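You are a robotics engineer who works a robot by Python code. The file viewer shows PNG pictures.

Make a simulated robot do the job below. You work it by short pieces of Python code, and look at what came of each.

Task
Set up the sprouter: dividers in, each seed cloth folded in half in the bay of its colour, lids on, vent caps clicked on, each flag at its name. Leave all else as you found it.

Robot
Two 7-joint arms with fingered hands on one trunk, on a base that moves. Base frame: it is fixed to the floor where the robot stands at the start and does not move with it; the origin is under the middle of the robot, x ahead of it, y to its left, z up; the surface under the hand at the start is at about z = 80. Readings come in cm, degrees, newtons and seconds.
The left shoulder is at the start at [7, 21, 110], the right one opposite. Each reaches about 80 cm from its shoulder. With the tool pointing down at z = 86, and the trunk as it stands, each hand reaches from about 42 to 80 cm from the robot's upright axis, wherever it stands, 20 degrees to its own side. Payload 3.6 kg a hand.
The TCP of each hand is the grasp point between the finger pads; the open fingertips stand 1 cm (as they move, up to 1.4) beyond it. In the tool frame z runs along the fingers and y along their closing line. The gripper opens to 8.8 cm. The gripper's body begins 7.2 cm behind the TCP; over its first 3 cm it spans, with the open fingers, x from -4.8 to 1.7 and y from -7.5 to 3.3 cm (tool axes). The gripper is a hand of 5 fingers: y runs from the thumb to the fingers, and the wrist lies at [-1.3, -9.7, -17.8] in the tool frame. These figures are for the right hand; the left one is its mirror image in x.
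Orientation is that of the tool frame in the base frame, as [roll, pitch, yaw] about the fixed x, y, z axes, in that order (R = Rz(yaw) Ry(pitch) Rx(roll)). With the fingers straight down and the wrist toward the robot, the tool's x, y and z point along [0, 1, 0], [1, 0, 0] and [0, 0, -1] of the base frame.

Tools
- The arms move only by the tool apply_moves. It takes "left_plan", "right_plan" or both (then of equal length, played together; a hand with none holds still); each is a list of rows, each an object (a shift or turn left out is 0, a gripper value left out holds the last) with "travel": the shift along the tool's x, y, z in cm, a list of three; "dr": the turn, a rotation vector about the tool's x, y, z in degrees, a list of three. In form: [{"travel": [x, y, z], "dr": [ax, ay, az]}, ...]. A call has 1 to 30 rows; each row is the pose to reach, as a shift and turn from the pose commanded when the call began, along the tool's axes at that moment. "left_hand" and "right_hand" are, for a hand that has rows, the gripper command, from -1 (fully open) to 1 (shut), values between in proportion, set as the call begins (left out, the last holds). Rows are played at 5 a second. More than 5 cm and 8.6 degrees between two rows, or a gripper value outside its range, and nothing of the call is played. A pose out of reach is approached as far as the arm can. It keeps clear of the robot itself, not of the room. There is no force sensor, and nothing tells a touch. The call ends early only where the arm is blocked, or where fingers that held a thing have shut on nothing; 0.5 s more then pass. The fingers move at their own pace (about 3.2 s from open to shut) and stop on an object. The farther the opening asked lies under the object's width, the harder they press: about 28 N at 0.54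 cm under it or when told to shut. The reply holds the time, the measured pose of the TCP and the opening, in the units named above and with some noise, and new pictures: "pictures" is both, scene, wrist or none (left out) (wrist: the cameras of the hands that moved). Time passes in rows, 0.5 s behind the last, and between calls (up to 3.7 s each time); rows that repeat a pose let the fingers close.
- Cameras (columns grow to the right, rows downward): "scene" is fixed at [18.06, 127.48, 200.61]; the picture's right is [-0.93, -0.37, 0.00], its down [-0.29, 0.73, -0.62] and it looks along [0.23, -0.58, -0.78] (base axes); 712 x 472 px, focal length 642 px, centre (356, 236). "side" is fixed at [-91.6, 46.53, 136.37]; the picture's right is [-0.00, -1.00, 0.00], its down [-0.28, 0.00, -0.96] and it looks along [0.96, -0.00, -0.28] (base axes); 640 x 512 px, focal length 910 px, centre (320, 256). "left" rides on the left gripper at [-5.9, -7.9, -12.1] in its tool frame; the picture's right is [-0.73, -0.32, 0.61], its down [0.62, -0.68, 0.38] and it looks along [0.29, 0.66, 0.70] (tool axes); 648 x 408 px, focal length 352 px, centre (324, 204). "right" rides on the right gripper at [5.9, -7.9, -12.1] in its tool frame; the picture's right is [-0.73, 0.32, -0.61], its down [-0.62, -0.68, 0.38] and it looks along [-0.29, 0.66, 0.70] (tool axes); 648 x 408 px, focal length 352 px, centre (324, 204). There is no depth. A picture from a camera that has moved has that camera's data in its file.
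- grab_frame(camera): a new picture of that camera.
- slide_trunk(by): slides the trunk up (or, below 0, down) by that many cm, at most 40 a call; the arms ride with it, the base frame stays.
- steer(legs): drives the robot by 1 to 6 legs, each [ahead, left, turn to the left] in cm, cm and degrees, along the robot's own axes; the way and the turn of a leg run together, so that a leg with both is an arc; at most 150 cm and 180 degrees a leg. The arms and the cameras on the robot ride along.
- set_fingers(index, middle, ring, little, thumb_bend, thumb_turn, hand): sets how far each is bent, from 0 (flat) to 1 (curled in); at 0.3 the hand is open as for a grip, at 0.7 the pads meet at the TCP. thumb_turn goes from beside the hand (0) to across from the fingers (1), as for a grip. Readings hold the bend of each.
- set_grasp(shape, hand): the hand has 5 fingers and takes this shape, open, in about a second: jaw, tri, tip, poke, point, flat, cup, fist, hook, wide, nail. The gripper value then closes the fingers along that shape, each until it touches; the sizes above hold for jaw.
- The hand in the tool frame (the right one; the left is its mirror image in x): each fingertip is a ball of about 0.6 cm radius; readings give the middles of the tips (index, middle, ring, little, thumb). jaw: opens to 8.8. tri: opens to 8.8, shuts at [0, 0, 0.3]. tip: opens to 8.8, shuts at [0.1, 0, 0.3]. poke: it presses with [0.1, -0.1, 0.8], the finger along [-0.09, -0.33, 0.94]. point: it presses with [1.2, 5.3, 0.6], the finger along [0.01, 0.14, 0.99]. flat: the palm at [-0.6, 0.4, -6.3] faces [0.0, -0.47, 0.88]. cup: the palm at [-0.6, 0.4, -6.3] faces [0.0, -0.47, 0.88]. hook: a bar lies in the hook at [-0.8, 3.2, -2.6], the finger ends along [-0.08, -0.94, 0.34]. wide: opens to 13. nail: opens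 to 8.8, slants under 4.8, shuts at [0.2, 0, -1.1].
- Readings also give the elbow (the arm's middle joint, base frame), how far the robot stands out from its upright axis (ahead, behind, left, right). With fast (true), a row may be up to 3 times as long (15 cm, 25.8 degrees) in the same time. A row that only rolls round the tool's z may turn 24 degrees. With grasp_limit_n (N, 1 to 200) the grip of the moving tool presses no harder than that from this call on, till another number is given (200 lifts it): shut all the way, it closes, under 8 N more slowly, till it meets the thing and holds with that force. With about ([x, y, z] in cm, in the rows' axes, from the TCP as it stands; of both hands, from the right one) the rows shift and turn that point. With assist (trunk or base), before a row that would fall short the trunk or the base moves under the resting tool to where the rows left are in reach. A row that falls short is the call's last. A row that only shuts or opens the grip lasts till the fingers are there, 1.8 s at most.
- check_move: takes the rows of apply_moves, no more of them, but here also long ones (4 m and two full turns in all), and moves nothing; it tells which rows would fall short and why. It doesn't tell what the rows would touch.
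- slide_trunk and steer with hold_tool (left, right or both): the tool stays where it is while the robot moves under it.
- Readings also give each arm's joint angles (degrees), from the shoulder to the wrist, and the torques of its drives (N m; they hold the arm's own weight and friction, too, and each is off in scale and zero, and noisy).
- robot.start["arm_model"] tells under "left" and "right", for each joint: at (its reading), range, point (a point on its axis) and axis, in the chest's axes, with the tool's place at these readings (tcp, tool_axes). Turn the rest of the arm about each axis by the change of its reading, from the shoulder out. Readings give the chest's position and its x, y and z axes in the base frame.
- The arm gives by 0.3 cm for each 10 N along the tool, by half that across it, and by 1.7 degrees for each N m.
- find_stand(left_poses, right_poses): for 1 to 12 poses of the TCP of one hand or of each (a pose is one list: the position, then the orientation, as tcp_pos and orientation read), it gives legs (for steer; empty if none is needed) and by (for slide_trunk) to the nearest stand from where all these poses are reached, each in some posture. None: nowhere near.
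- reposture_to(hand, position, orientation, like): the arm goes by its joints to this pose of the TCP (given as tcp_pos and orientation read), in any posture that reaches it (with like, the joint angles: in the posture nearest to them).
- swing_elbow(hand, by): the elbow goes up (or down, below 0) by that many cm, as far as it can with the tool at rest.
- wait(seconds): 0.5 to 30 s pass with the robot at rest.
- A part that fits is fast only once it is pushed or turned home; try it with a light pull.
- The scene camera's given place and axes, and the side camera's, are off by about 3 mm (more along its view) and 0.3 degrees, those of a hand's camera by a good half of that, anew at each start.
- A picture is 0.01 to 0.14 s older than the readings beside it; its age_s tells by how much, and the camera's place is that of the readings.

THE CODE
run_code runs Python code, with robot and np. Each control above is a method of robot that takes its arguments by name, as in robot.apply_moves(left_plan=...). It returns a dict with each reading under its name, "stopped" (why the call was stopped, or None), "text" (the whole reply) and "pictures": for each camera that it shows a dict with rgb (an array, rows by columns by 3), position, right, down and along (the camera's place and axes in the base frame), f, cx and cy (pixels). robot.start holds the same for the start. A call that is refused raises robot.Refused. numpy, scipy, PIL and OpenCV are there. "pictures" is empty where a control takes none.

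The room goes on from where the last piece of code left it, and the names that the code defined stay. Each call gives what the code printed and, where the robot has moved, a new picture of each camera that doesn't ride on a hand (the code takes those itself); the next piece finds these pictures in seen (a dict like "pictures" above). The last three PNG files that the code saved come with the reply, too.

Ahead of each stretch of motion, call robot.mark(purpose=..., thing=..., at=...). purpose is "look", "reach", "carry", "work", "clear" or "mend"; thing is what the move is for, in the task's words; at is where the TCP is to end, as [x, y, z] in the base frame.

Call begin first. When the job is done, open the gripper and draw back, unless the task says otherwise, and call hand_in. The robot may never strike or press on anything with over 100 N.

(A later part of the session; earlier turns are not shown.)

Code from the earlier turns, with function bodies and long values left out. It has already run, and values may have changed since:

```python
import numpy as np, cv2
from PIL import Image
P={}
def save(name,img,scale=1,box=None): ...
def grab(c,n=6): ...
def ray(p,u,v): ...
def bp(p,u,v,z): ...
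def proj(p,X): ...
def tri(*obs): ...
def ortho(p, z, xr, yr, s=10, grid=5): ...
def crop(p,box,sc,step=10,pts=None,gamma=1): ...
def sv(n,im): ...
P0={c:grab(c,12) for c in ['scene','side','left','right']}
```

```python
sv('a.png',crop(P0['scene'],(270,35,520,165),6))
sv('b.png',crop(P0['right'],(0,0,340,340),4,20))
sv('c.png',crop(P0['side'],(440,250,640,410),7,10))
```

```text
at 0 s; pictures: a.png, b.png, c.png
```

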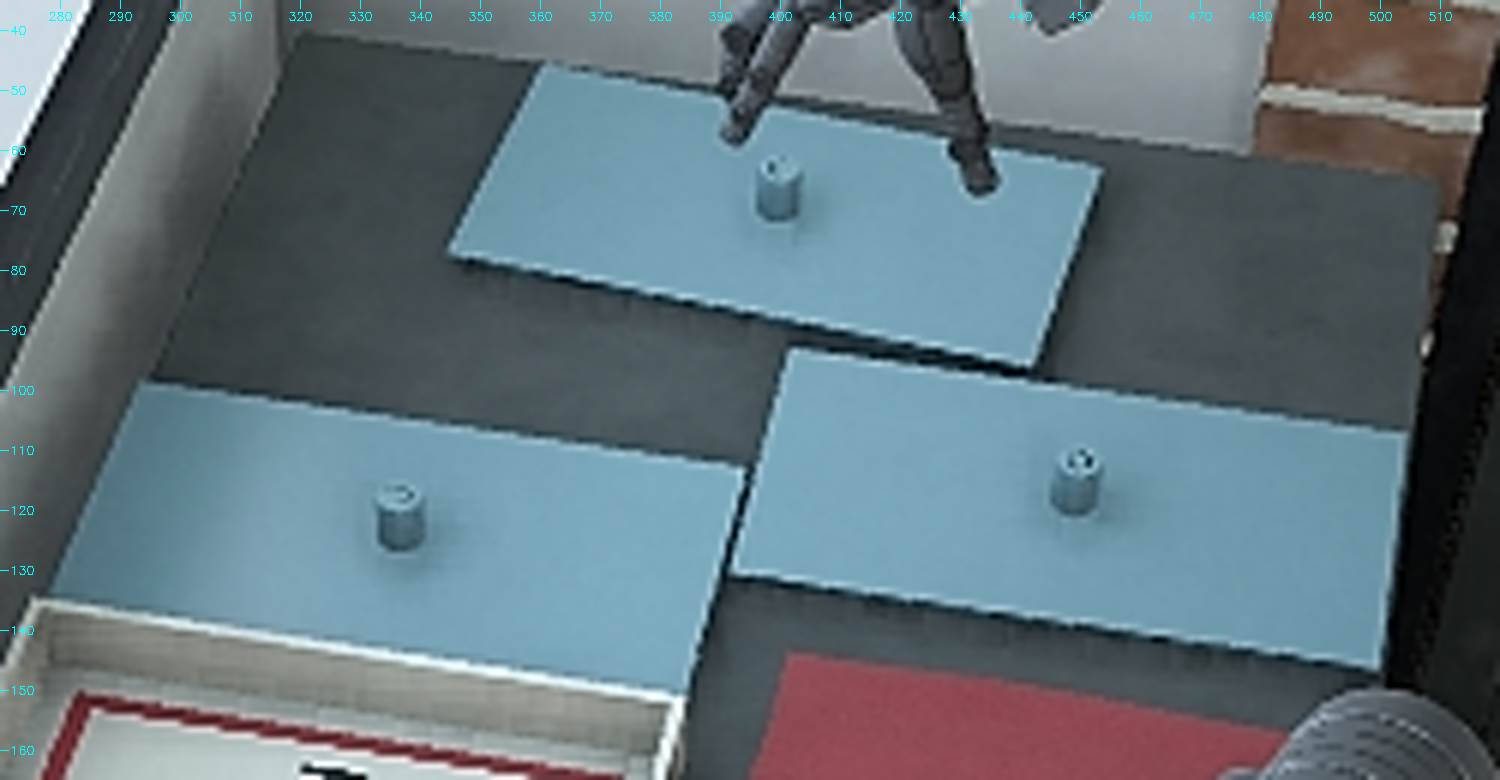

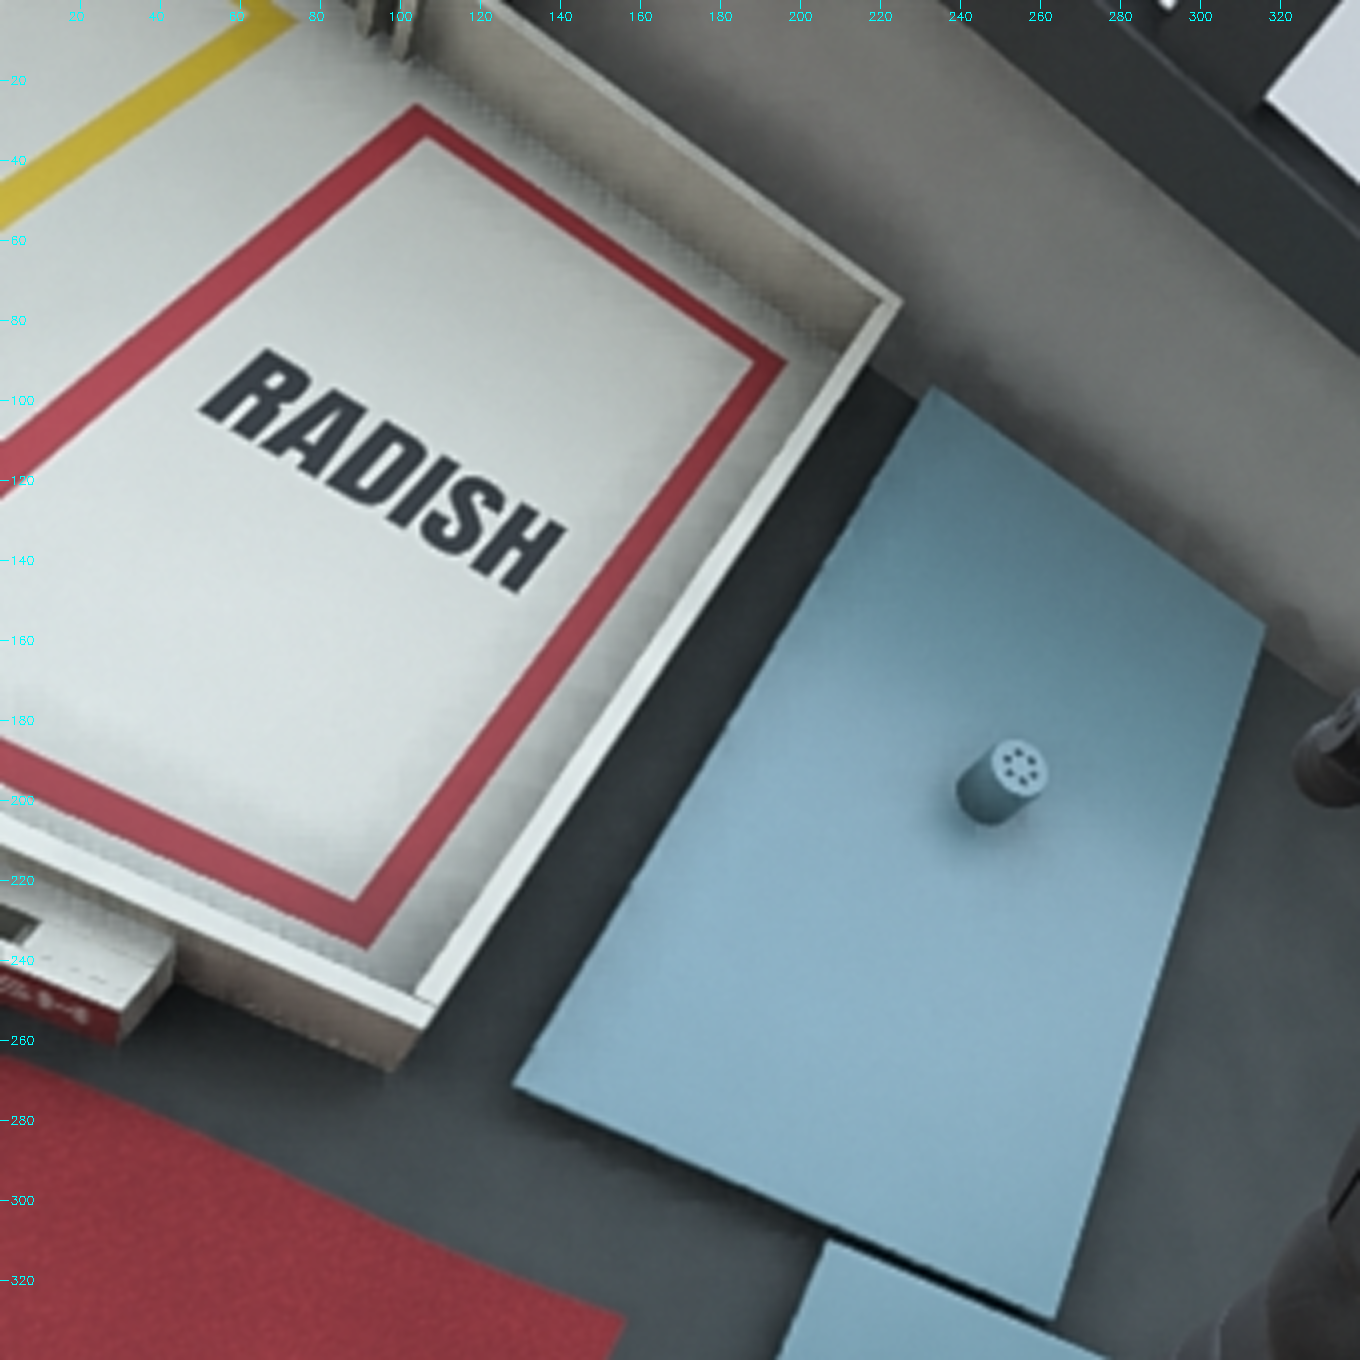

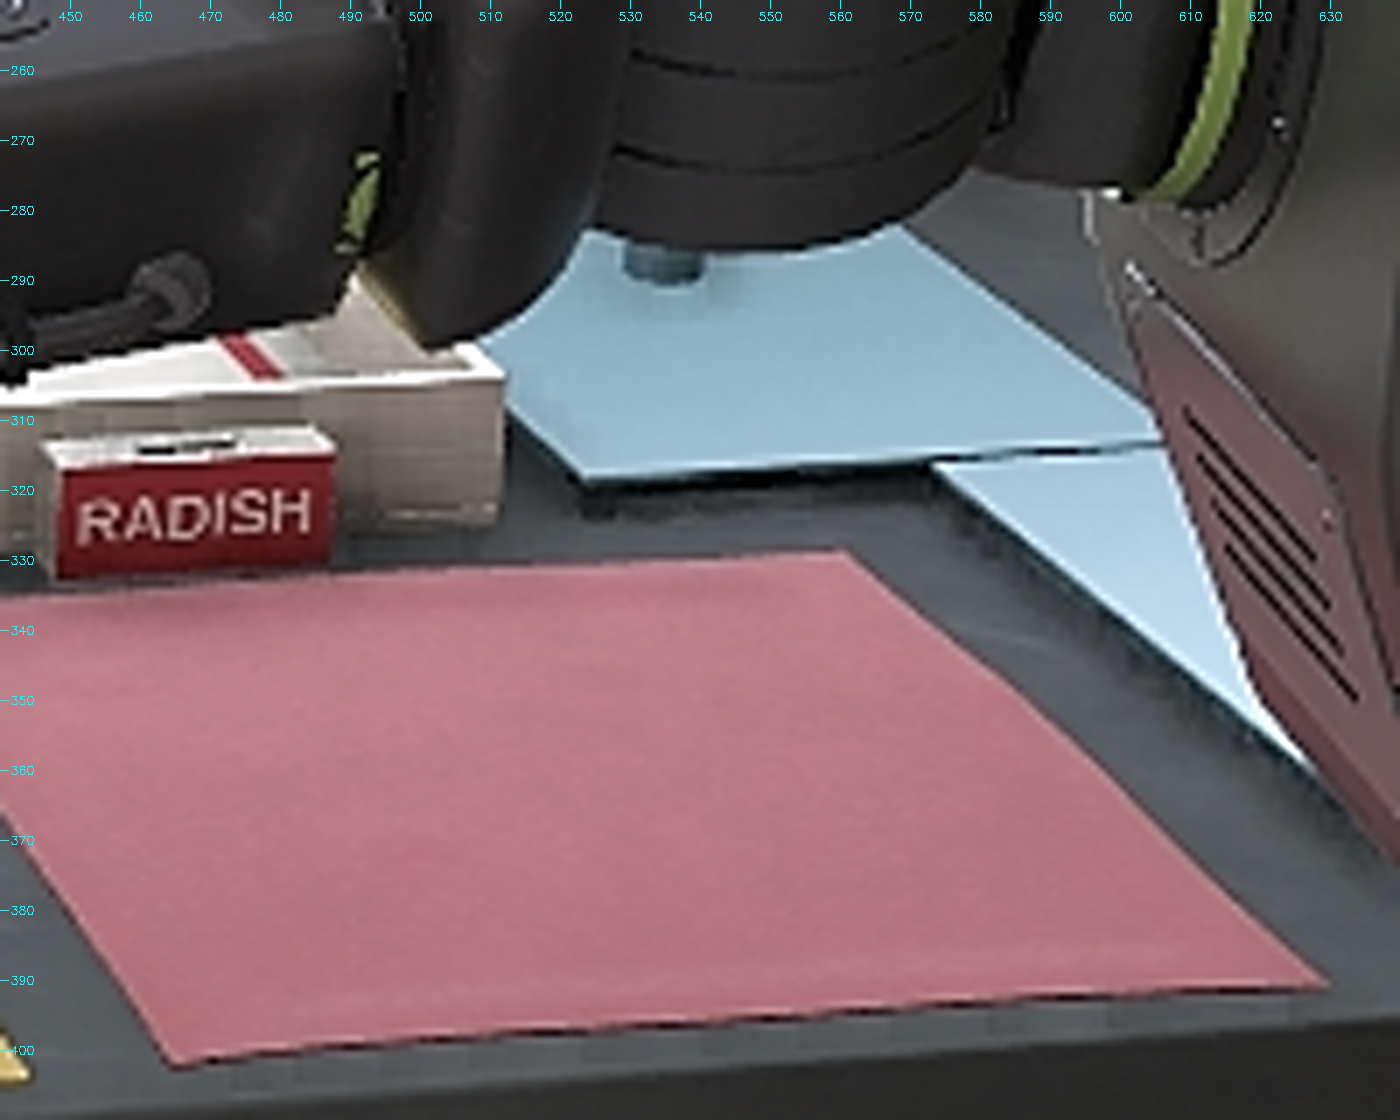

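```python
from scipy.optimize import least_squares
from scipy.spatial.transform import Rotation as Rot
def C(box,sc): return lambda X,Y:(box[0]+X/sc,box[1]+Y/sc)
sA=C((200,125),7); sB=C((165,290),7); sL=C((270,35),6); s3=C((160,20),3)
dA=C((40,240),7); dB=C((200,250),3.5); dC=C((440,250),7)
lA=C((220,0),4); rA=C((0,0),4)
OBS={
'rimFR':{'scene':sA(528,68),'right':rA(904,300)},
'rimNR':{'scene':sA(1290,187),'right':rA(425,1029),'side':dC(504,377)},
'rimNL':{'scene':sA(985,1308),'side':dA(1278,557)},
'rimFL':{'scene':sA(62,1135),'side':dA(1211,191)},
'botNL':{'scene':sA(985,1373),'side':dA(1282,713)},
'botNR':{'right':rA(391,1073),'side':dC(499,526)},
'rFL':{'scene':sA(480,418),'left':lA(620,121),'right':rA(417,102)},
'rFR':{'scene':sA(580,176),'right':rA(788,361)},
'rNR':{'scene':sA(1218,277),'right':rA(368,950)},
'yFL':{'scene':sA(338,768),'left':lA(354,431)},
'yFR':{'scene':sA(449,490),'left':lA(560,190),'right':rA(298,20)},
'gFR':{'scene':sA(299,845),'left':lA(299,497)},
'crFL':{'scene':sA(1283,612),'left':lA(1180,462),'side':dB(770,305)},
'crFR':{'scene':sL(788,652),'right':rA(627,1322),'side':dC(846,550)},
'cyFR':{'scene':sA(1268,677),'left':lA(1101,550),'side':dB(708,310)},
'cyFL':{'scene':sA(1112,1272),'left':lA(467,1185),'side':dB(186,340)},
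'cyNL':{'scene':s3(938,926),'side':dB(238,582)},
'cyNR':{'scene':s3(972,660),'side':dB(855,538)},
'cgFR':{'scene':sA(1098,1352),'side':dA(1362,762)},
'cgFL':{'scene':sB(1146,955),'side':dA(253,826)},
'lid1NL':{'right':rA(513,1084),'side':dC(583,478)},
'lid1NR':{'right':rA(1055,1319),'scene':sL(746,468)},
'lid1FR':{'right':rA(1267,627),'scene':sL(140,380)},
'lid2FL':{'right':rA(827,1240),'scene':sL(731,574),'side':dC(930,464)},
'knob1':{'right':rA(1019,768),'scene':sL(401,497)},
'bdNR':{'scene':sB(1247,316),'side':dA(1136,719)},
'bdNL':{'scene':sB(1053,1058),'side':dA(92,786)},
'bdFR':{'scene':sB(347,141),'side':dA(1092,329)},
'd1N':{'scene':sB(1092,772),'side':dA(391,617)},
'd1F':{'scene':sB(136,579),'side':dA(459,244)},
'd2N':{'scene':sB(1044,942),'side':dA(164,628)},
'd2F':{'scene':sB(68,739),'side':dA(269,252)},
'capA':{'scene':sB(894,641),'side':dA(562,577)},
'capB':{'scene':sB(604,273),'side':dA(964,395)},
'capC':{'scene':sB(330,348),'side':dA(803,316)},
'fyR':{'scene':sB(450,270),'side':dA(789,149)},
'fyL':{'scene':sB(386,438),'side':dA(568,156)},
'fgR':{'scene':sB(751,331),'side':dA(785,257)},
'fgL':{'scene':sB(694,506),'side':dA(553,265)},
'frR':{'scene':sB(1055,393),'side':dA(782,371)},
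'frL':{'scene':sB(1008,571),'side':dA(537,380)},
'slotR':{'scene':sA(1277,368),'left':lA(1361,93),'side':dC(186,444)},
'slotY':{'scene':sA(1184,713),'left':lA(882,592),'side':dB(605,242)},
'slotG':{'scene':sA(1078,1108),'left':lA(470,1021)},
}
cams=['scene','side','left','right']
def adj(p,x):
    q=dict(p); R=Rot.from_rotvec(np.radians(x[3:6])).as_matrix()
    q['position']=p['position']+x[:3]
    for k in ['right','down','along']: q[k]=R@p[k]
    return q
names=list(OBS)
X0=np.array([tri(*[(P0[c],*uv) for c,uv in OBS[n].items()])[0] for n in names])
sig={'scene':(.3,.3),'side':(.3,.3),'left':(.17,.17),'right':(.17,.17)}
def res(x):
    cs={c:adj(P0[c],x[6*i:6*i+6]) for i,c in enumerate(cams)}
    X=x[24:].reshape(-1,3); r=[]
    for j,n in enumerate(names):
        for c,uv in OBS[n].items(): r+=list((proj(cs[c],X[j])-uv)/0.4)
    for i,c in enumerate(cams):
        r+=list(x[6*i:6*i+3]/sig[c][0])+list(x[6*i+3:6*i+6]/sig[c][1])
    return np.array(r)
s=least_squares(res,np.r_[np.zeros(24),X0.ravel()],loss='soft_l1')
print(np.round(s.x[:24].reshape(4,6),2), np.sqrt(np.mean(s.fun**2)))
CA={c:s.x[6*i:6*i+6] for i,c in enumerate(cams)}
PT=dict(zip(names,s.x[24:].reshape(-1,3)))
for j,n in enumerate(names):
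    print(n,np.round(X0[j],2),np.round(PT[n],2),[np.round(proj(adj(P0[c],CA[c]),PT[n])-uv,1).tolist() for c,uv in OBS[n].items()])
```

```text
[[ 0.15 -0.07  0.05  0.07 -0.15 -0.17]
 [-0.06 -0.01  0.04  0.09 -0.02 -0.05]
 [-0.08 -0.04  0.12 -0.06 -0.22  0.07]
 [ 0.05  0.07 -0.19 -0.14  0.06  0.01]] 0.3809640150378697
rimFR [85.14 18.13 84.07] [85.16 18.03 84.05] [[-0.1, -0.2], [-0.1, 0.1]]
rimNR [56.15 13.37 83.92] [56.19 13.27 83.92] [[-0.0, -0.3], [-0.1, -0.2], [0.5, 0.2]]
rimNL [47.73 62.36 84.25] [47.98 62.34 84.26] [[-0.0, 0.1], [0.1, -0.1]]
rimFL [76.81 67.21 84.15] [77.08 67.13 84.21] [[-0.0, 0.2], [0.1, -0.1]]
botNL [47.81 62.37 80.34] [48.06 62.36 80.33] [[-0.0, 0.4], [0.2, -0.1]]
botNR [56.14 13.36 80.06] [56.08 13.33 80.1 ] [[0.1, 0.1], [-0.3, -0.0]]
rFL [80.37 32.39 80.61] [80.43 32.34 80.71] [[-0.1, 0.2], [-0.2, -0.2], [-0.1, 0.2]]
rFR [82.47 19.74 80.77] [82.48 19.66 80.72] [[0.1, 0.1], [0.1, -0.0]]
rNR [58.02 15.69 80.65] [58.05 15.65 80.63] [[0.0, 0.0], [0.0, -0.0]]
yFL [77.6  48.53 80.44] [77.75 48.51 80.73] [[-0.1, -0.6], [0.0, 0.3]]
yFR [79.82 35.91 80.62] [79.85 35.85 80.72] [[0.1, 0.0], [-0.2, 0.0], [0.0, 0.0]]
gFR [77.17 52.08 80.42] [77.31 52.09 80.66] [[0.1, 0.2], [-0.0, -0.2]]
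crFL [50.1  29.87 80.23] [50.39 29.79 80.16] [[-0.5, -0.1], [0.3, 0.0], [-0.5, -0.1]]
crFR [54.05  5.25 80.24] [54.03  5.21 80.23] [[0.3, 0.1], [0.0, -0.1], [0.0, -0.0]]
cyFR [49.53 32.8  80.19] [49.76 32.71 80.16] [[-0.1, -0.2], [-0.0, 0.1], [0.1, -0.0]]
cyFL [45.64 57.33 80.23] [45.82 57.33 80.26] [[0.0, -0.2], [0.0, -0.0], [-0.2, 0.1]]
cyNL [20.84 53.52 80.32] [21.08 53.55 80.25] [[-0.0, 0.1], [0.1, -0.0]]
cyNR [24.83 29.04 80.25] [25.   29.01 80.17] [[0.0, -0.1], [-0.1, 0.1]]
cgFR [44.89 60.27 80.27] [45.14 60.25 80.26] [[0.0, -0.0], [-0.0, 0.0]]
cgFL [40.9  84.83 80.35] [41.22 84.85 80.37] [[-0.0, -0.0], [-0.0, 0.0]]
lid1NL [57.2  11.06 80.92] [57.13 11.01 80.96] [[-0.0, -0.0], [0.1, 0.0]]
lid1NR [59.78 -5.01 80.94] [59.74 -4.95 81.  ] [[0.0, -0.0], [0.1, 0.1]]
lid1FR [88.78 -0.2  80.99] [88.73 -0.24 80.97] [[0.1, -0.1], [0.1, 0.2]]
lid2FL [58.01  2.17 81.02] [58.08  2.12 80.98] [[-0.1, 0.1], [-0.3, 0.0], [0.1, -0.1]]
knob1 [72.82  5.46 83.52] [72.79  5.44 83.53] [[0.0, -0.0], [0.0, 0.0]]
bdNR [45.89 65.59 80.93] [46.16 65.57 80.93] [[0.0, -0.0], [-0.0, 0.0]]
bdNL [41.97 88.66 80.9 ] [42.29 88.69 80.92] [[0.0, 0.3], [0.2, -0.1]]
bdFR [74.25 70.32 80.96] [74.53 70.25 81.02] [[-0.0, 0.1], [0.0, -0.0]]
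d1N [43.57 82.06 84.34] [43.87 82.07 84.38] [[0.0, 0.1], [0.0, -0.0]]
d1F [70.97 86.78 84.42] [71.29 86.73 84.51] [[-0.0, -0.3], [-0.2, 0.1]]
d2N [42.8  86.98 84.38] [43.11 87.01 84.42] [[0.0, 0.2], [0.1, -0.1]]
d2F [70.16 91.66 84.46] [70.49 91.62 84.55] [[-0.0, -0.3], [-0.2, 0.1]]
capA [50.78 79.83 82.57] [51.09 79.82 82.61] [[-0.0, -0.0], [-0.0, 0.0]]
capB [64.02 72.25 82.57] [64.3  72.2  82.62] [[0.0, -0.1], [-0.1, 0.1]]
capC [70.39 77.53 82.59] [70.69 77.47 82.66] [[0.0, -0.2], [-0.1, 0.1]]
fyR [65.73 76.71 88.72] [66.   76.66 88.79] [[-0.0, 0.1], [0.1, -0.1]]
fyL [64.7  82.17 88.86] [64.99 82.13 88.93] [[0.0, 0.3], [0.2, -0.1]]
fgR [56.91 75.25 88.63] [57.18 75.22 88.69] [[-0.0, 0.1], [0.1, -0.1]]
fgL [55.9  80.74 88.73] [56.19 80.71 88.8 ] [[-0.0, -0.0], [-0.0, 0.0]]
frR [48.15 73.81 88.65] [48.42 73.79 88.69] [[0.0, -0.2], [-0.1, 0.1]]
frL [47.09 79.28 88.78] [47.38 79.26 88.83] [[-0.0, -0.4], [-0.2, 0.1]]
slotR [53.43 21.64 83.19] [53.59 21.53 83.18] [[0.1, 0.1], [-0.1, -0.0], [0.1, -0.0]]
slotY [50.81 37.67 83.14] [51.   37.61 83.13] [[0.1, 0.0], [-0.0, -0.1], [-0.1, 0.1]]
slotG [48.21 53.77 83.05] [48.39 53.79 83.09] [[-0.0, -0.0], [0.0, 0.0]]
at 0 s; pictures: none, as the robot has not moved
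```

```python
sv('a.png',crop(P0['scene'],(440,0,712,420),3.5,20,gamma=0.55))
sv('b.png',crop(P0['side'],(0,0,640,512),2.4,20,gamma=0.7))
sv('c.png',crop(P0['scene'],(60,0,400,472),3,20,gamma=0.7))
```

```text
at 0 s; pictures: a.png, b.png, c.png
```

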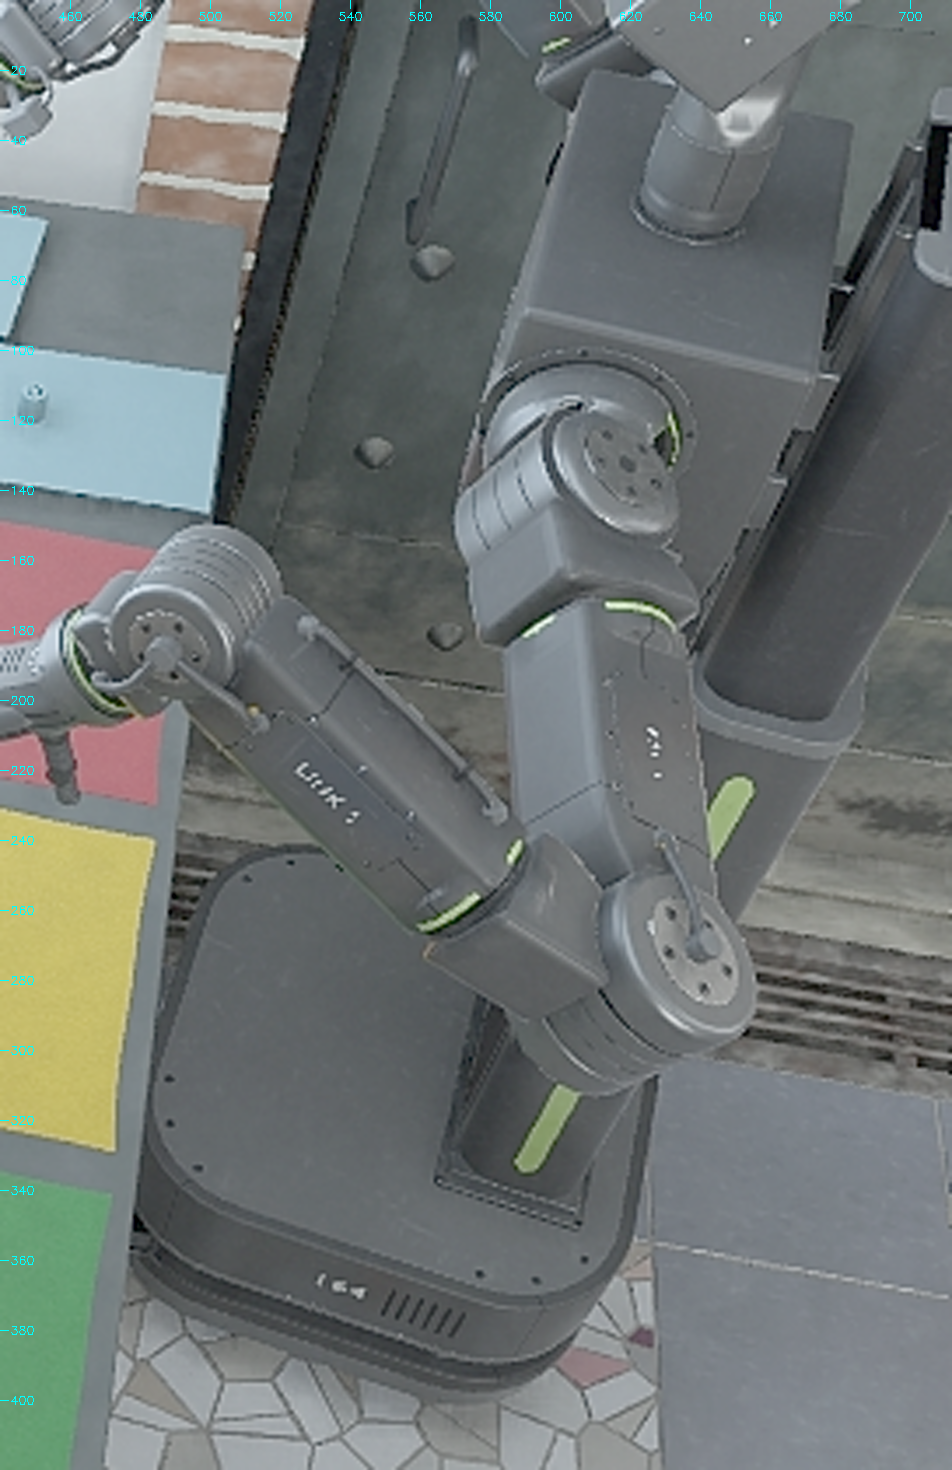

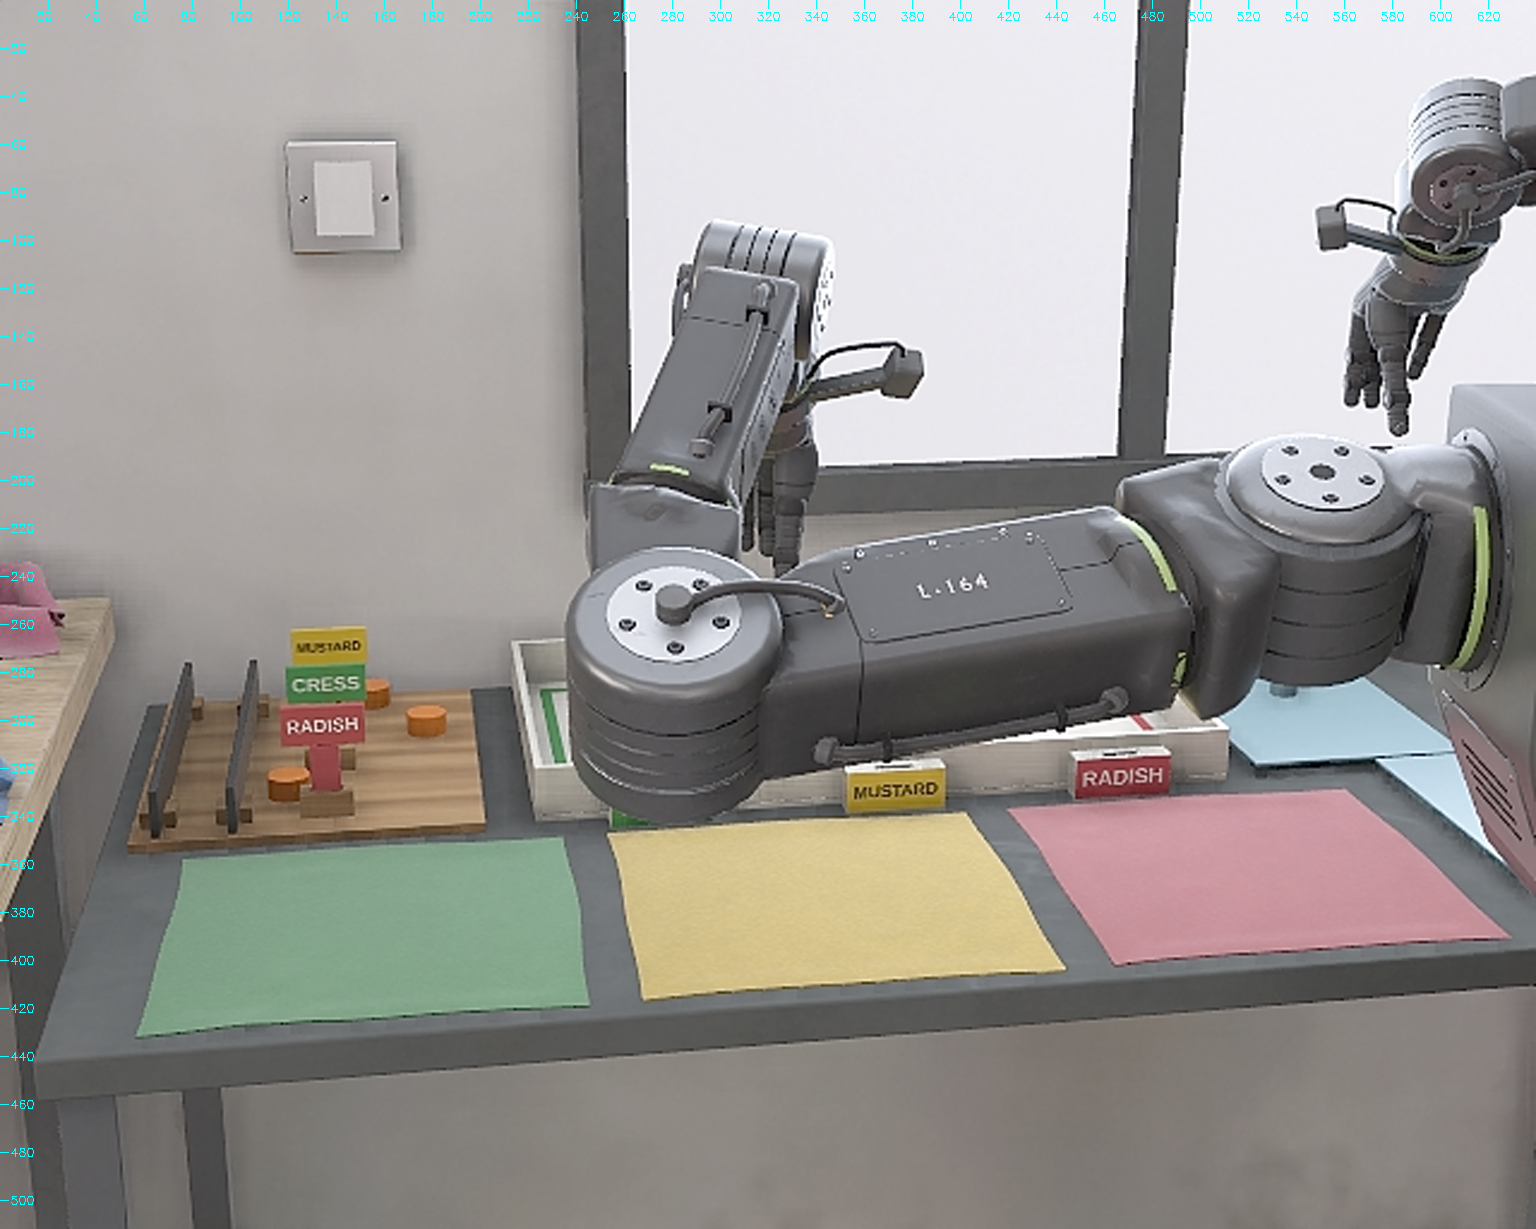

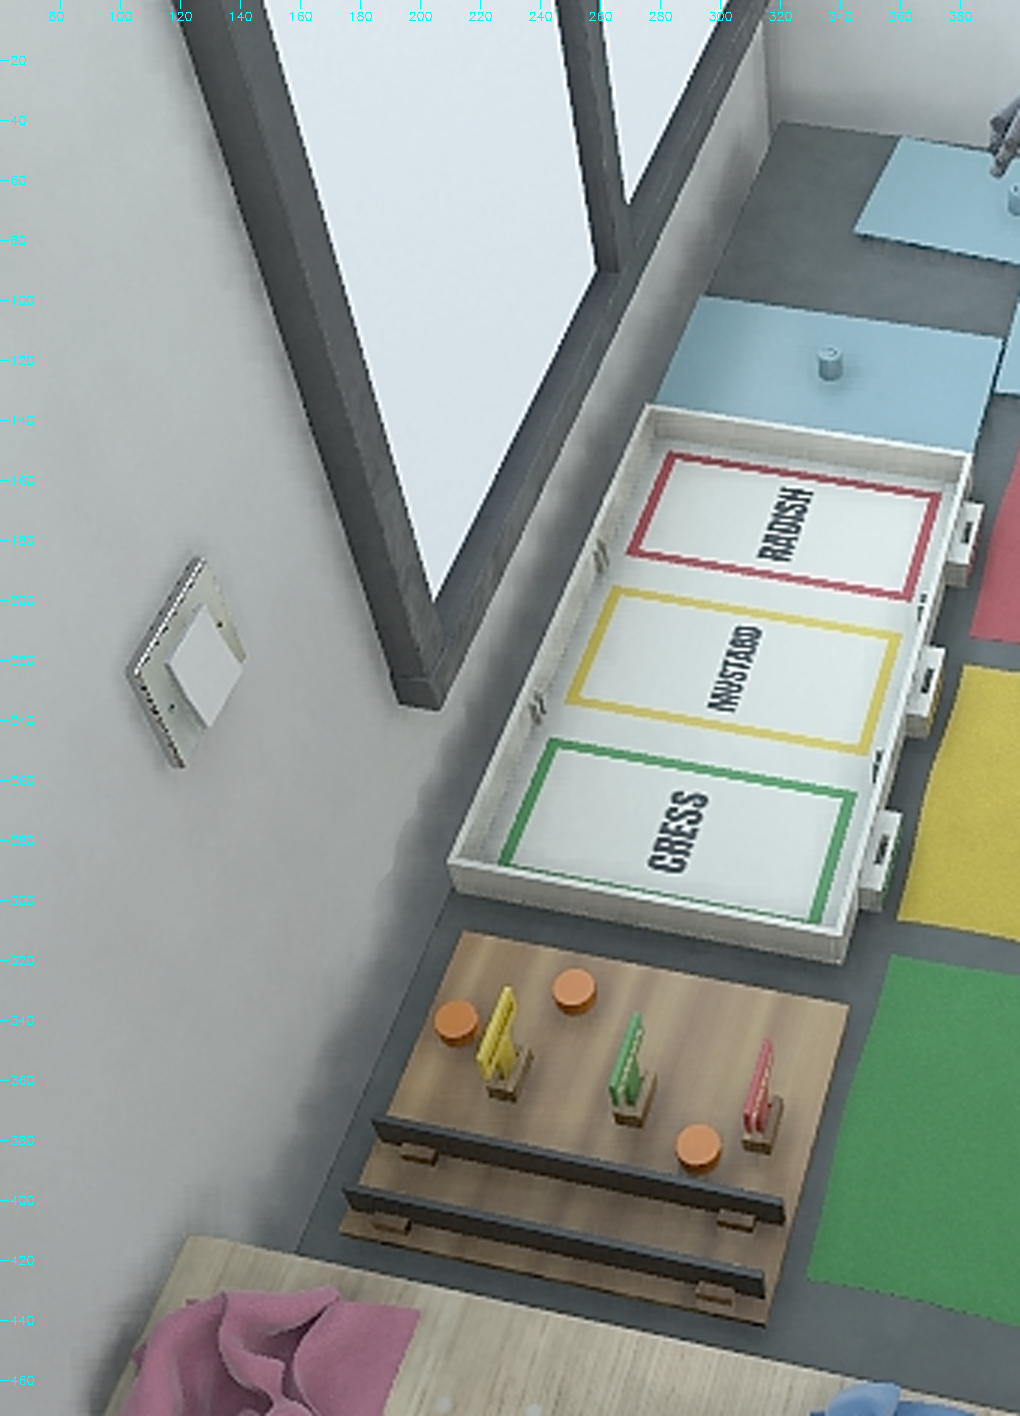

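```python
sC=C((60,0),3); sR=C((440,0),3.5); dD=C((0,0),2.4); l2=C((0,0),2); 
OBS.update({
'counterF':{'scene':sC(187,1235),'side':dD(111,597)},
'winOut':{'scene':sC(441,709),'left':l2(401,221)},
'winWall':{'scene':sC(398,704),'left':l2(359,194)},
'winIn':{'scene':sC(433,603),'left':l2(383,150)},
'mullR':{'scene':sC(627,207),'right':l2(632,50),'side':dD(1165,455)},
'chestFL':{'scene':sR(518,315),'side':dD(1452,385)},
})
names=list(OBS)
X0=np.array([tri(*[(P0[c],*uv) for c,uv in OBS[n].items()])[0] for n in names])
groups=[['rimFR','rimNR','rimNL','rimFL'],['rFL','rFR','rNR','yFL','yFR','gFR'],['crFL','crFR','cyFR','cyFL','cyNL','cyNR','cgFR','cgFL'],['lid1NL','lid1NR','lid1FR','lid2FL'],['bdNR','bdNL','bdFR'],['slotR','slotY','slotG'],['botNL','botNR'],['capA','capB','capC'],['d1N','d1F','d2N','d2F']]
def res2(x):
    r=list(res(x)); X=x[24:].reshape(-1,3)
    for g in groups:
        z=np.array([X[names.index(n),2] for n in g]); r+=list((z-z.mean())/0.03)
    return np.array(r)
s=least_squares(res2,np.r_[np.zeros(24),X0.ravel()],loss='soft_l1')
print(np.round(s.x[:24].reshape(4,6),2), np.sqrt(np.mean(s.fun**2)))
CA={c:s.x[6*i:6*i+6] for i,c in enumerate(cams)}
PT=dict(zip(names,s.x[24:].reshape(-1,3)))
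d=(PT['rimNL']-PT['rimNR'])+(PT['rimFL']-PT['rimFR']); TH=np.degrees(np.arctan2(-d[0],d[1])); print('theta',TH)
def Rz(a): return Rot.from_euler('z',a,degrees=True).as_matrix()
RT=Rz(TH)
for n in names: print(n,np.round(RT.T@PT[n],2))
sc0=adj(P0['scene'],CA['scene']); sd0=adj(P0['side'],CA['side'])
T=lambda X: np.round(RT.T@X,2)
zt=80.15
for n,uv in {'tabNR':sL(1440,183),'tabFR':sL(302,35),'tabN':sR(140,1100),'tabF':sC(300,1252)}.items(): print(n,T(bp(sc0,*uv,zt)))
print('tabNL',T(bp(sd0,*dD(36,1064),zt)),'tabFL',T(bp(sd0,*dD(147,705),zt)))
zc=PT['counterF'][2]
print('counter',T(bp(sc0,*sC(1020,1418),zc)),T(bp(sd0,*dD(0,870),zc)))
for n,uv in {'k2':sL(1079,461),'k3':sL(779,167)}.items(): print(n,T(bp(sc0,*uv,PT['knob1'][2])))
for n,uv in {'l2FL':sL(731,574),'l2FR':sL(789,347),'l2NR':sL(1408,433),'l2NL':sL(1383,668),'l3FL':sL(447,253),'l3FR':sL(541,64),'l3NR':sL(1104,169),'l3NL':sL(1032,367)}.items(): print(n,T(bp(sc0,*uv,PT['lid1NL'][2])))
zc=PT['chestFL'][2]
print('chest',[np.round(bp(sc0,*sR(*q),zc),1) for q in [(518,315),(815,378),(852,122),(590,72)]])
for zb in [20,25,30]: print(zb,[np.round(bp(sc0,*sR(*q),zb),1) for q in [(150,1100),(215,890),(350,1255),(640,1200)]])
```

```text
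[[ 0.33 -0.05  0.23  0.07  0.03 -0.13]
 [ 0.02  0.06 -0.06 -0.09 -0.01 -0.03]
 [-0.12 -0.08  0.12 -0.08 -0.15  0.13]
 [ 0.02  0.07 -0.25 -0.17  0.09  0.06]] 2.4383841021953425
theta 9.354763274567295
rimFR [86.85  3.99 84.04]
rimNR [57.5   3.97 84.04]
rimNL [57.43 53.65 84.06]
rimFL [86.92 53.69 84.05]
botNL [57.47 53.67 80.2 ]
botNR [57.41  4.04 80.19]
rFL [84.54 18.86 80.64]
rFR [84.52  6.02 80.64]
rNR [59.74  6.01 80.64]
yFL [84.52 35.25 80.64]
yFR [84.55 22.41 80.65]
gFR [84.62 38.86 80.64]
crFL [54.44 21.22 80.2 ]
crFR [54.11 -3.63 80.22]
cyFR [54.29 24.19 80.2 ]
cyFL [54.43 49.1  80.21]
cyNL [29.36 49.35 80.21]
cyNR [29.27 24.54 80.21]
cgFR [54.21 52.07 80.2 ]
cgFL [54.35 76.96 80.2 ]
lid1NL [58.07  1.59 81.03]
lid1NR [ 58.08 -14.55  81.03]
lid1FR [ 87.37 -14.56  81.03]
lid2FL [57.58 -7.31 81.03]
knob1 [72.64 -6.43 83.51]
bdNR [56.1  57.14 80.81]
bdNL [56.02 80.58 80.8 ]
bdFR [84.93 57.16 80.81]
d1N [56.52 73.8  84.24]
d1F [84.42 73.95 84.25]
d2N [56.58 78.79 84.25]
d2F [84.44 78.9  84.25]
capA [63.29 70.41 82.46]
capB [75.12 60.75 82.46]
capC [82.29 64.92 82.46]
fyR [77.54 64.88 88.61]
fyL [77.43 70.44 88.73]
fgR [68.58 64.89 88.52]
fgL [68.5  70.47 88.61]
frR [59.69 64.89 88.54]
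frL [59.56 70.46 88.66]
slotR [56.32 12.51 83.14]
slotY [56.33 28.82 83.13]
slotG [56.35 45.19 83.13]
counterF [91.22 85.27 87.95]
winOut [88.11 46.9  93.27]
winWall [90.5  47.56 96.16]
winIn [89.29 43.33 97.15]
mullR [88.86 -1.42 97.45]
chestFL [ 15.19  10.95 116.91]
tabNR [ 27.89 -44.38  80.15]
tabFR [ 87.11 -44.15  80.15]
tabN [28.17 45.31 80.15]
tabF [87.07 82.28 80.15]
tabNL [27.06 82.17 80.15] tabFL [87.02 82.57 80.15]
counter [39.28 85.3  87.95] [35.45 84.64 87.95]
k2 [ 42.9  -15.51  83.51]
k3 [ 60.1  -34.01  83.51]
l2FL [57.48 -7.32 81.03]
l2FR [ 57.65 -23.63  81.03]
l2NR [ 28.12 -23.73  81.03]
l2NL [28.02 -7.54 81.03]
l3FL [ 75.32 -27.05  81.03]
l3FR [ 74.06 -43.16  81.03]
l3NR [ 44.56 -40.67  81.03]
l3NL [ 46.04 -24.67  81.03]
chest [array([ 13.2,  13.5, 116.9]), array([ -3.3,  12.9, 116.9]), array([ -3.3, -13.5, 116.9]), array([ 12.8, -12.9, 116.9])]
20 [array([20.6, 10. , 20. ]), array([ 20.8, -16.2,  20. ]), array([-0.1, 19. , 20. ]), array([-23.4,   3.8,  20. ])]
25 [array([20.5, 13.2, 25. ]), array([ 20.7, -12.3,  25. ]), array([ 0.4, 22. , 25. ]), array([-22.2,   7.2,  25. ])]
30 [array([20.5, 16.5, 30. ]), array([20.7, -8.3, 30. ]), array([ 0.9, 25. , 30. ]), array([-21.1,  10.6,  30. ])]
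at 0 s; pictures: none, as the robot has not moved
```

```python
AM=robot.start['arm_model']
class Arm:
    def __init__(s,m):
        s.q0=np.array(m['at']); s.rng=np.array(m['range']); s.pt=np.array(m['point']); s.ax=np.array(m['axis']); s.ax/=np.linalg.norm(s.ax,axis=1)[:,None]
        s.tcp=np.array(m['tcp']); R=np.array(m['tool_axes']).T; u,_,vt=np.linalg.svd(R); s.R=u@vt
    def fk(s,q,full=False):
        R=np.eye(3); t=np.zeros(3); pts=[];axs=[]
        for i in range(7):
            pts.append(R@s.pt[i]+t); axs.append(R@s.ax[i])
            a=np.radians(q[i]-s.q0[i]); k=s.ax[i]; K=np.array([[0,-k[2],k[1]],[k[2],0,-k[0]],[-k[1],k[0],0]])
            Ri=np.eye(3)+np.sin(a)*K+(1-np.cos(a))*K@K
            t=R@(s.pt[i]-Ri@s.pt[i])+t; R=R@Ri
        if full: return R@s.tcp+t,R@s.R,np.array(pts),np.array(axs)
        return R@s.tcp+t,R@s.R
    def jac(s,q):
        p,R,pts,axs=s.fk(q,True)
        return p,R,np.vstack([np.cross(axs,p-pts).T,axs.T]),pts
    def ik(s,p,R,q,it=60,center=0.0):
        q=np.array(q,float); mid=s.rng.mean(1); half=(s.rng[:,1]-s.rng[:,0])/2
        for k in range(it):
            pc,Rc,J,_=s.jac(q)
            e=np.r_[p-pc,20*Rot.from_matrix(R@Rc.T).as_rotvec()]
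            J=J.copy(); J[3:]*=20
            Ji=J.T@np.linalg.inv(J@J.T+0.5*np.eye(6))
            dq=Ji@e
            if center and k<it-8:
                mg=np.minimum(q-s.rng[:,0],s.rng[:,1]-q)
                g=-np.sign(q-mid)*np.exp(-mg/10)
                N=np.eye(7)-np.linalg.pinv(J)@J
                dq=dq+center*N@g
            n=np.abs(dq).max()
            if n>0.3: dq*=0.3/n
            q=np.clip(q+np.degrees(dq),s.rng[:,0],s.rng[:,1])
            if not center and np.linalg.norm(e)<0.01: break
        pc,Rc=s.fk(q); err=np.linalg.norm(np.r_[p-pc,20*Rot.from_matrix(R@Rc.T).as_rotvec()])
        return q,err
ARM={h:Arm(AM[h]) for h in ['left','right']}
for h in ARM:
    a=ARM[h]; print(h,a.R.T@(a.pt-a.tcp).T)
    p,R,pts,axs=a.fk(np.zeros(7),True); print(np.round(pts,1),np.round(axs,2),p)
```

```text
left [[-31.20678919 -24.40678982 -15.92420323   5.00437388   5.73556704
    1.25738117   1.26446579]
 [-26.80177571 -26.81195931 -30.07061407 -35.32036427 -26.75195149
   -9.68728441  -6.37572244]
 [ -7.56887886  -7.56666032  -6.15503218  -4.15931602  -8.7820705
  -17.77859143 -13.38462886]]
[[  6.8  14.    0. ]
 [  6.8  20.8   0.1]
 [  6.8  20.9  -9.1]
 [  9.8  20.9 -30.6]
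 [  6.9  20.9 -39.9]
 [  6.9  20.9 -59.7]
 [  6.9  20.9 -65.2]] [[ 0. -1. -0.]
 [ 1. -0.  0.]
 [-0. -0.  1.]
 [ 0. -1. -0.]
 [-0. -0.  1.]
 [-0. -1. -0.]
 [-0. -0.  1.]] [  3.96633597  19.70992504 -79.76423653]
right [[-19.46565712 -26.25564888 -27.43947376 -27.50976352 -19.37566916
   -1.2645896   -1.25764531]
 [-45.5928038  -45.58804707 -38.81495863 -22.01748186 -16.62299352
   -9.68355162  -6.37234769]
 [ -1.86928704  -1.88304717  -8.00370331 -21.69048648 -21.76122999
  -17.78392648 -13.38724815]]
[[  6.8 -14.4   0. ]
 [  6.8 -21.2  -0. ]
 [  6.8 -21.2  -9.2]
 [  9.8 -21.2 -30.7]
 [  6.9 -21.2 -40. ]
 [  6.9 -21.1 -59.8]
 [  6.9 -21.1 -65.3]] [[ 0. -1. -0.]
 [-1. -0. -0.]
 [ 0.  0. -1.]
 [-0. -1. -0.]
 [ 0.  0. -1.]
 [-0. -1. -0.]
 [ 0.  0. -1.]] [  3.96586702 -19.81678936 -79.83683934]
at 0 s; pictures: none, as the robot has not moved
```

```python
R0=np.array([[0,1,0],[1,0,0],[0,0,-1.]]).T
def Rv(a): return Rot.from_rotvec(np.radians(np.asarray(a,float))).as_matrix()
def ori(h,yaw,tilt=0,pitch=0):
    # tilt>0: wrist leans toward the index/camera side ; pitch>0: wrist leans further to the thumb side
    sg=1 if h=='left' else -1
    return Rz(yaw)@R0@Rv([0,sg*tilt,0])@Rv([-pitch,0,0])
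print(ori('left',-90,20)@np.array([1.26,-9.68,-17.78]),ori('right',90,20)@np.array([-1.26,-9.68,-17.78]),ori('left',0,0,20)@np.array([1.26,-9.68,-17.78]))
def swivel(h,p,R,n=72):
    # analytic IK, chest frame; returns list of (q,elbow)
    sg=1 if h=='left' else -1
    a=ARM[h]; S=a.pt[1]; W=p+R@np.array([sg*1.26,-9.68,-17.78]); d=W-S; D=np.linalg.norm(d)
    l1=np.hypot(30.65,3); l2=np.hypot(29.1,2.95)
    if D>l1+l2-0.05: return [],D
    c=(D*D-l1*l1-l2*l2)/(2*l1*l2); q4=np.arccos(c)+np.arctan2(3,30.65)+np.arctan2(2.95,29.1)
    Ry=lambda t: np.array([[np.cos(t),0,-np.sin(t)],[0,1,0],[np.sin(t),0,np.cos(t)]])
    e0=np.array([3,0,-30.65]); w0=e0+Ry(q4)@np.array([-2.95,0,-29.1])
    A=Rot.align_vectors([d/D],[w0/np.linalg.norm(w0)])[0].as_matrix()
    Rz0=a.fk(np.zeros(7))[1]; out=[]
    for s_ in np.linspace(0,2*np.pi,n,endpoint=False):
        R3=Rot.from_rotvec(d/D*s_).as_matrix()@A
        e=Rot.from_matrix(R3).as_euler('YXZ',degrees=True)
        Rw=(R3@Ry(q4)).T@R@Rz0.T
        w=Rot.from_matrix(Rw).as_euler('ZYZ',degrees=True)
        wr=lambda x:(x+180)%360-180
        for e_ in (e,np.array([e[0]+180,180-e[1],e[2]+180])):
            for w_ in (w,np.array([w[0]+180,-w[1],w[2]+180])):
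                q=wr(np.array([-e_[0],sg*e_[1],sg*e_[2],np.degrees(q4),sg*w_[0],-w_[1],sg*w_[2]]))
                mg=np.minimum(q-a.rng[:,0],a.rng[:,1]-q)
                if mg.min()>-25: out.append((mg.min(),q,S+R3@e0))
    return out,D
def tochest(p,R,st):
    # st=(u,v,heading,z)
    Rb=Rz(st[2]); return Rb.T@(np.array(p,float)-[st[0],st[1],st[3]]),Rb.T@R
def feas(h,p,R,st,show=True):
    pc,Rc=tochest(p,R,st); out,D=swivel(h,pc,Rc)
    if not out:
        if show: print(h,p,st,'D %.1f none'%D)
        return -99,D,None
    m,q,e=max(out,key=lambda o:o[0]); e=Rz(st[2])@e+[st[0],st[1],st[3]]
    if show: print(h,p,st,'D %.1f margin %.0f n>3: %d'%(D,m,sum(o[0]>3 for o in out)),np.round(q),'elbow',np.round(e))
    return m,D,q
# check
for h in ARM:
    o,D=swivel(h,ARM[h].tcp,ARM[h].R,360); q=min(o,key=lambda o:np.abs(o[1]-ARM[h].q0).max())[1]; print(np.round(q),ARM[h].q0)
for tilt in (0,15,25):
  for st in [(8,45,0,110),(8,45,0,120),(16,45,0,120),(16,38,0,120),(8,45,-15,115)]:
    print('tilt',tilt)
    for p in [(73,78.85,82.8),(73,73.9,82.8),(74.7,37,82.8),(74.7,20.6,82.8)]:
        feas('left',p,ori('left',-90,tilt),st)
```

```text
[-4.89710545  9.68       17.13868018] [-4.89710545 -9.68       17.13868018] [-15.17734272   1.26        13.39697981]
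[-65.  67.  94. 126.  90. -82.  13.] [-66.28  67.37  95.06 125.69  89.94 -81.03  13.22]
[ 132.    8. -113.   90.  -84.   68. -100.] [ 132.14    7.44 -112.54   89.61  -84.36   68.2   -99.84]
tilt 0
left (73, 78.85, 82.8) (8, 45, 0, 110) D 64.3 none
left (73, 73.9, 82.8) (8, 45, 0, 110) D 62.8 none
left (74.7, 37, 82.8) (8, 45, 0, 110) D 64.8 none
left (74.7, 20.6, 82.8) (8, 45, 0, 110) D 71.4 none
tilt 0
left (73, 78.85, 82.8) (8, 45, 0, 120) D 66.6 none
left (73, 73.9, 82.8) (8, 45, 0, 120) D 65.0 none
left (74.7, 37, 82.8) (8, 45, 0, 120) D 67.0 none
left (74.7, 20.6, 82.8) (8, 45, 0, 120) D 73.4 none
tilt 0
left (73, 78.85, 82.8) (16, 45, 0, 120) D 59.5 margin 6 n>3: 12 [  79.   32. -137.   27.   -7.   75.   61.] elbow [ 49.  80. 113.]
left (73, 73.9, 82.8) (16, 45, 0, 120) D 57.8 margin 17 n>3: 23 [  83.   35. -129.   43.  -17.   64.   70.] elbow [ 49.  81. 115.]
left (74.7, 37, 82.8) (16, 45, 0, 120) D 59.8 margin 15 n>3: 59 [ 70.  -8. -89.  22. 116. -58. -75.] elbow [ 51.  59. 110.]
left (74.7, 20.6, 82.8) (16, 45, 0, 120) D 66.9 none
tilt 0
left (73, 78.85, 82.8) (16, 38, 0, 120) D 62.5 none
left (73, 73.9, 82.8) (16, 38, 0, 120) D 60.3 none
left (74.7, 37, 82.8) (16, 38, 0, 120) D 57.9 margin 30 n>3: 45 [  77.    7. -109.   42.  -44.   50.  104.] elbow [ 53.  60. 112.]
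left (74.7, 20.6, 82.8) (16, 38, 0, 120) D 63.4 none
tilt 0
left (73, 78.85, 82.8) (8, 45, -15, 115) D 61.6 none
left (73, 73.9, 82.8) (8, 45, -15, 115) D 59.7 margin 2 n>3: 0 [  84.   42. -143.   23.   -0.   79.   65.] elbow [ 48.  76. 110.]
left (74.7, 37, 82.8) (8, 45, -15, 115) D 60.2 none
left (74.7, 20.6, 82.8) (8, 45, -15, 115) D 66.6 none
tilt 15
left (73, 78.85, 82.8) (8, 45, 0, 110) D 60.1 none
left (73, 73.9, 82.8) (8, 45, 0, 110) D 58.4 margin 18 n>3: 28 [  91.   33. -125.   38.  -18.   63.   67.] elbow [ 42.  81. 109.]
left (74.7, 37, 82.8) (8, 45, 0, 110) D 60.5 none
left (74.7, 20.6, 82.8) (8, 45, 0, 110) D 67.5 none
tilt 15
left (73, 78.85, 82.8) (8, 45, 0, 120) D 62.5 none
left (73, 73.9, 82.8) (8, 45, 0, 120) D 60.9 none
left (74.7, 37, 82.8) (8, 45, 0, 120) D 62.9 none
left (74.7, 20.6, 82.8) (8, 45, 0, 120) D 69.6 none
tilt 15
left (73, 78.85, 82.8) (16, 45, 0, 120) D 55.7 margin 29 n>3: 33 [  80.   49. -117.   56.  -27.   52.   60.] elbow [ 44.  87. 115.]
left (73, 73.9, 82.8) (16, 45, 0, 120) D 53.8 margin 34 n>3: 40 [  76.   50. -107.   64.  -40.   47.   72.] elbow [ 44.  87. 114.]
left (74.7, 37, 82.8) (16, 45, 0, 120) D 55.8 margin 30 n>3: 60 [ 69.   7. -92.  55.  96. -39. -57.] elbow [ 51.  66. 109.]
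left (74.7, 20.6, 82.8) (16, 45, 0, 120) D 63.3 none
tilt 15
left (73, 78.85, 82.8) (16, 38, 0, 120) D 58.9 margin 15 n>3: 27 [  79.   44. -127.   34.  -11.   66.   47.] elbow [ 46.  79. 114.]
left (73, 73.9, 82.8) (16, 38, 0, 120) D 56.5 margin 25 n>3: 32 [  80.   49. -118.   51.  -24.   56.   57.] elbow [ 44.  80. 115.]
left (74.7, 37, 82.8) (16, 38, 0, 120) D 53.8 margin 41 n>3: 53 [ 68.  18. -91.  64.  97. -40. -60.] elbow [ 51.  66. 109.]
left (74.7, 20.6, 82.8) (16, 38, 0, 120) D 59.7 margin 6 n>3: 38 [ 68. -17. -90.  24. 102. -41. -67.] elbow [ 49.  47. 109.]
tilt 15
left (73, 78.85, 82.8) (8, 45, -15, 115) D 57.6 margin 19 n>3: 27 [  87.   59. -127.   44.  -16.   62.   57.] elbow [ 44.  83. 112.]
left (73, 73.9, 82.8) (8, 45, -15, 115) D 55.6 margin 26 n>3: 32 [  85.   61. -115.   56.  -29.   55.   67.] elbow [ 43.  84. 112.]
left (74.7, 37, 82.8) (8, 45, -15, 115) D 56.0 margin 42 n>3: 54 [ 79.  23. -99.  54. 115. -39. -63.] elbow [ 50.  65. 109.]
left (74.7, 20.6, 82.8) (8, 45, -15, 115) D 62.8 none
tilt 25
left (73, 78.85, 82.8) (8, 45, 0, 110) D 57.6 margin 24 n>3: 34 [  90.   43. -119.   44.  -22.   57.   57.] elbow [ 39.  85. 108.]
left (73, 73.9, 82.8) (8, 45, 0, 110) D 55.8 margin 31 n>3: 39 [  90.   43. -115.   55.  -29.   50.   66.] elbow [ 39.  85. 109.]
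left (74.7, 37, 82.8) (8, 45, 0, 110) D 57.8 margin 24 n>3: 58 [ 79.   1. -89.  43. 102. -42. -67.] elbow [ 45.  64. 104.]
left (74.7, 20.6, 82.8) (8, 45, 0, 110) D 65.1 none
tilt 25
left (73, 78.85, 82.8) (8, 45, 0, 120) D 60.2 none
left (73, 73.9, 82.8) (8, 45, 0, 120) D 58.5 margin 31 n>3: 61 [  75.   35. -111.   37.  -22.   50.   52.] elbow [ 40.  81. 112.]
left (74.7, 37, 82.8) (8, 45, 0, 120) D 60.5 none
left (74.7, 20.6, 82.8) (8, 45, 0, 120) D 67.5 none
tilt 25
left (73, 78.85, 82.8) (16, 45, 0, 120) D 53.5 margin 38 n>3: 36 [  72.   57. -102.   65.  -36.   43.   57.] elbow [ 41.  90. 113.]
left (73, 73.9, 82.8) (16, 45, 0, 120) D 51.6 margin 43 n>3: 41 [ 70.  55. -99.  73. -46.  38.  68.] elbow [ 41.  89. 113.]
left (74.7, 37, 82.8) (16, 45, 0, 120) D 53.5 margin 34 n>3: 61 [ 65.  11. -89.  65.  74. -34. -45.] elbow [ 51.  69. 107.]
left (74.7, 20.6, 82.8) (16, 45, 0, 120) D 61.3 none
tilt 25
left (73, 78.85, 82.8) (16, 38, 0, 120) D 56.8 margin 27 n>3: 34 [  76.   54. -115.   49.  -18.   54.   42.] elbow [ 42.  82. 114.]
left (73, 73.9, 82.8) (16, 38, 0, 120) D 54.4 margin 35 n>3: 37 [  77.   56. -112.   62.  -26.   45.   50.] elbow [ 42.  83. 115.]
left (74.7, 37, 82.8) (16, 38, 0, 120) D 51.4 margin 45 n>3: 61 [ 66.  22. -91.  74.  80. -31. -50.] elbow [ 50.  68. 108.]
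left (74.7, 20.6, 82.8) (16, 38, 0, 120) D 57.6 margin 15 n>3: 52 [ 65.  -8. -88.  44.  76. -33. -48.] elbow [ 50.  52. 107.]
tilt 25
left (73, 78.85, 82.8) (8, 45, -15, 115) D 55.3 margin 31 n>3: 36 [  81.   68. -112.   57.  -25.   50.   54.] elbow [ 40.  86. 112.]
left (73, 73.9, 82.8) (8, 45, -15, 115) D 53.2 margin 37 n>3: 37 [  79.   68. -106.   67.  -35.   44.   64.] elbow [ 40.  86. 112.]
left (74.7, 37, 82.8) (8, 45, -15, 115) D 53.5 margin 49 n>3: 63 [ 75.  28. -94.  65.  91. -32. -50.] elbow [ 50.  68. 108.]
left (74.7, 20.6, 82.8) (8, 45, -15, 115) D 60.6 none
at 0 s; pictures: none, as the robot has not moved
```

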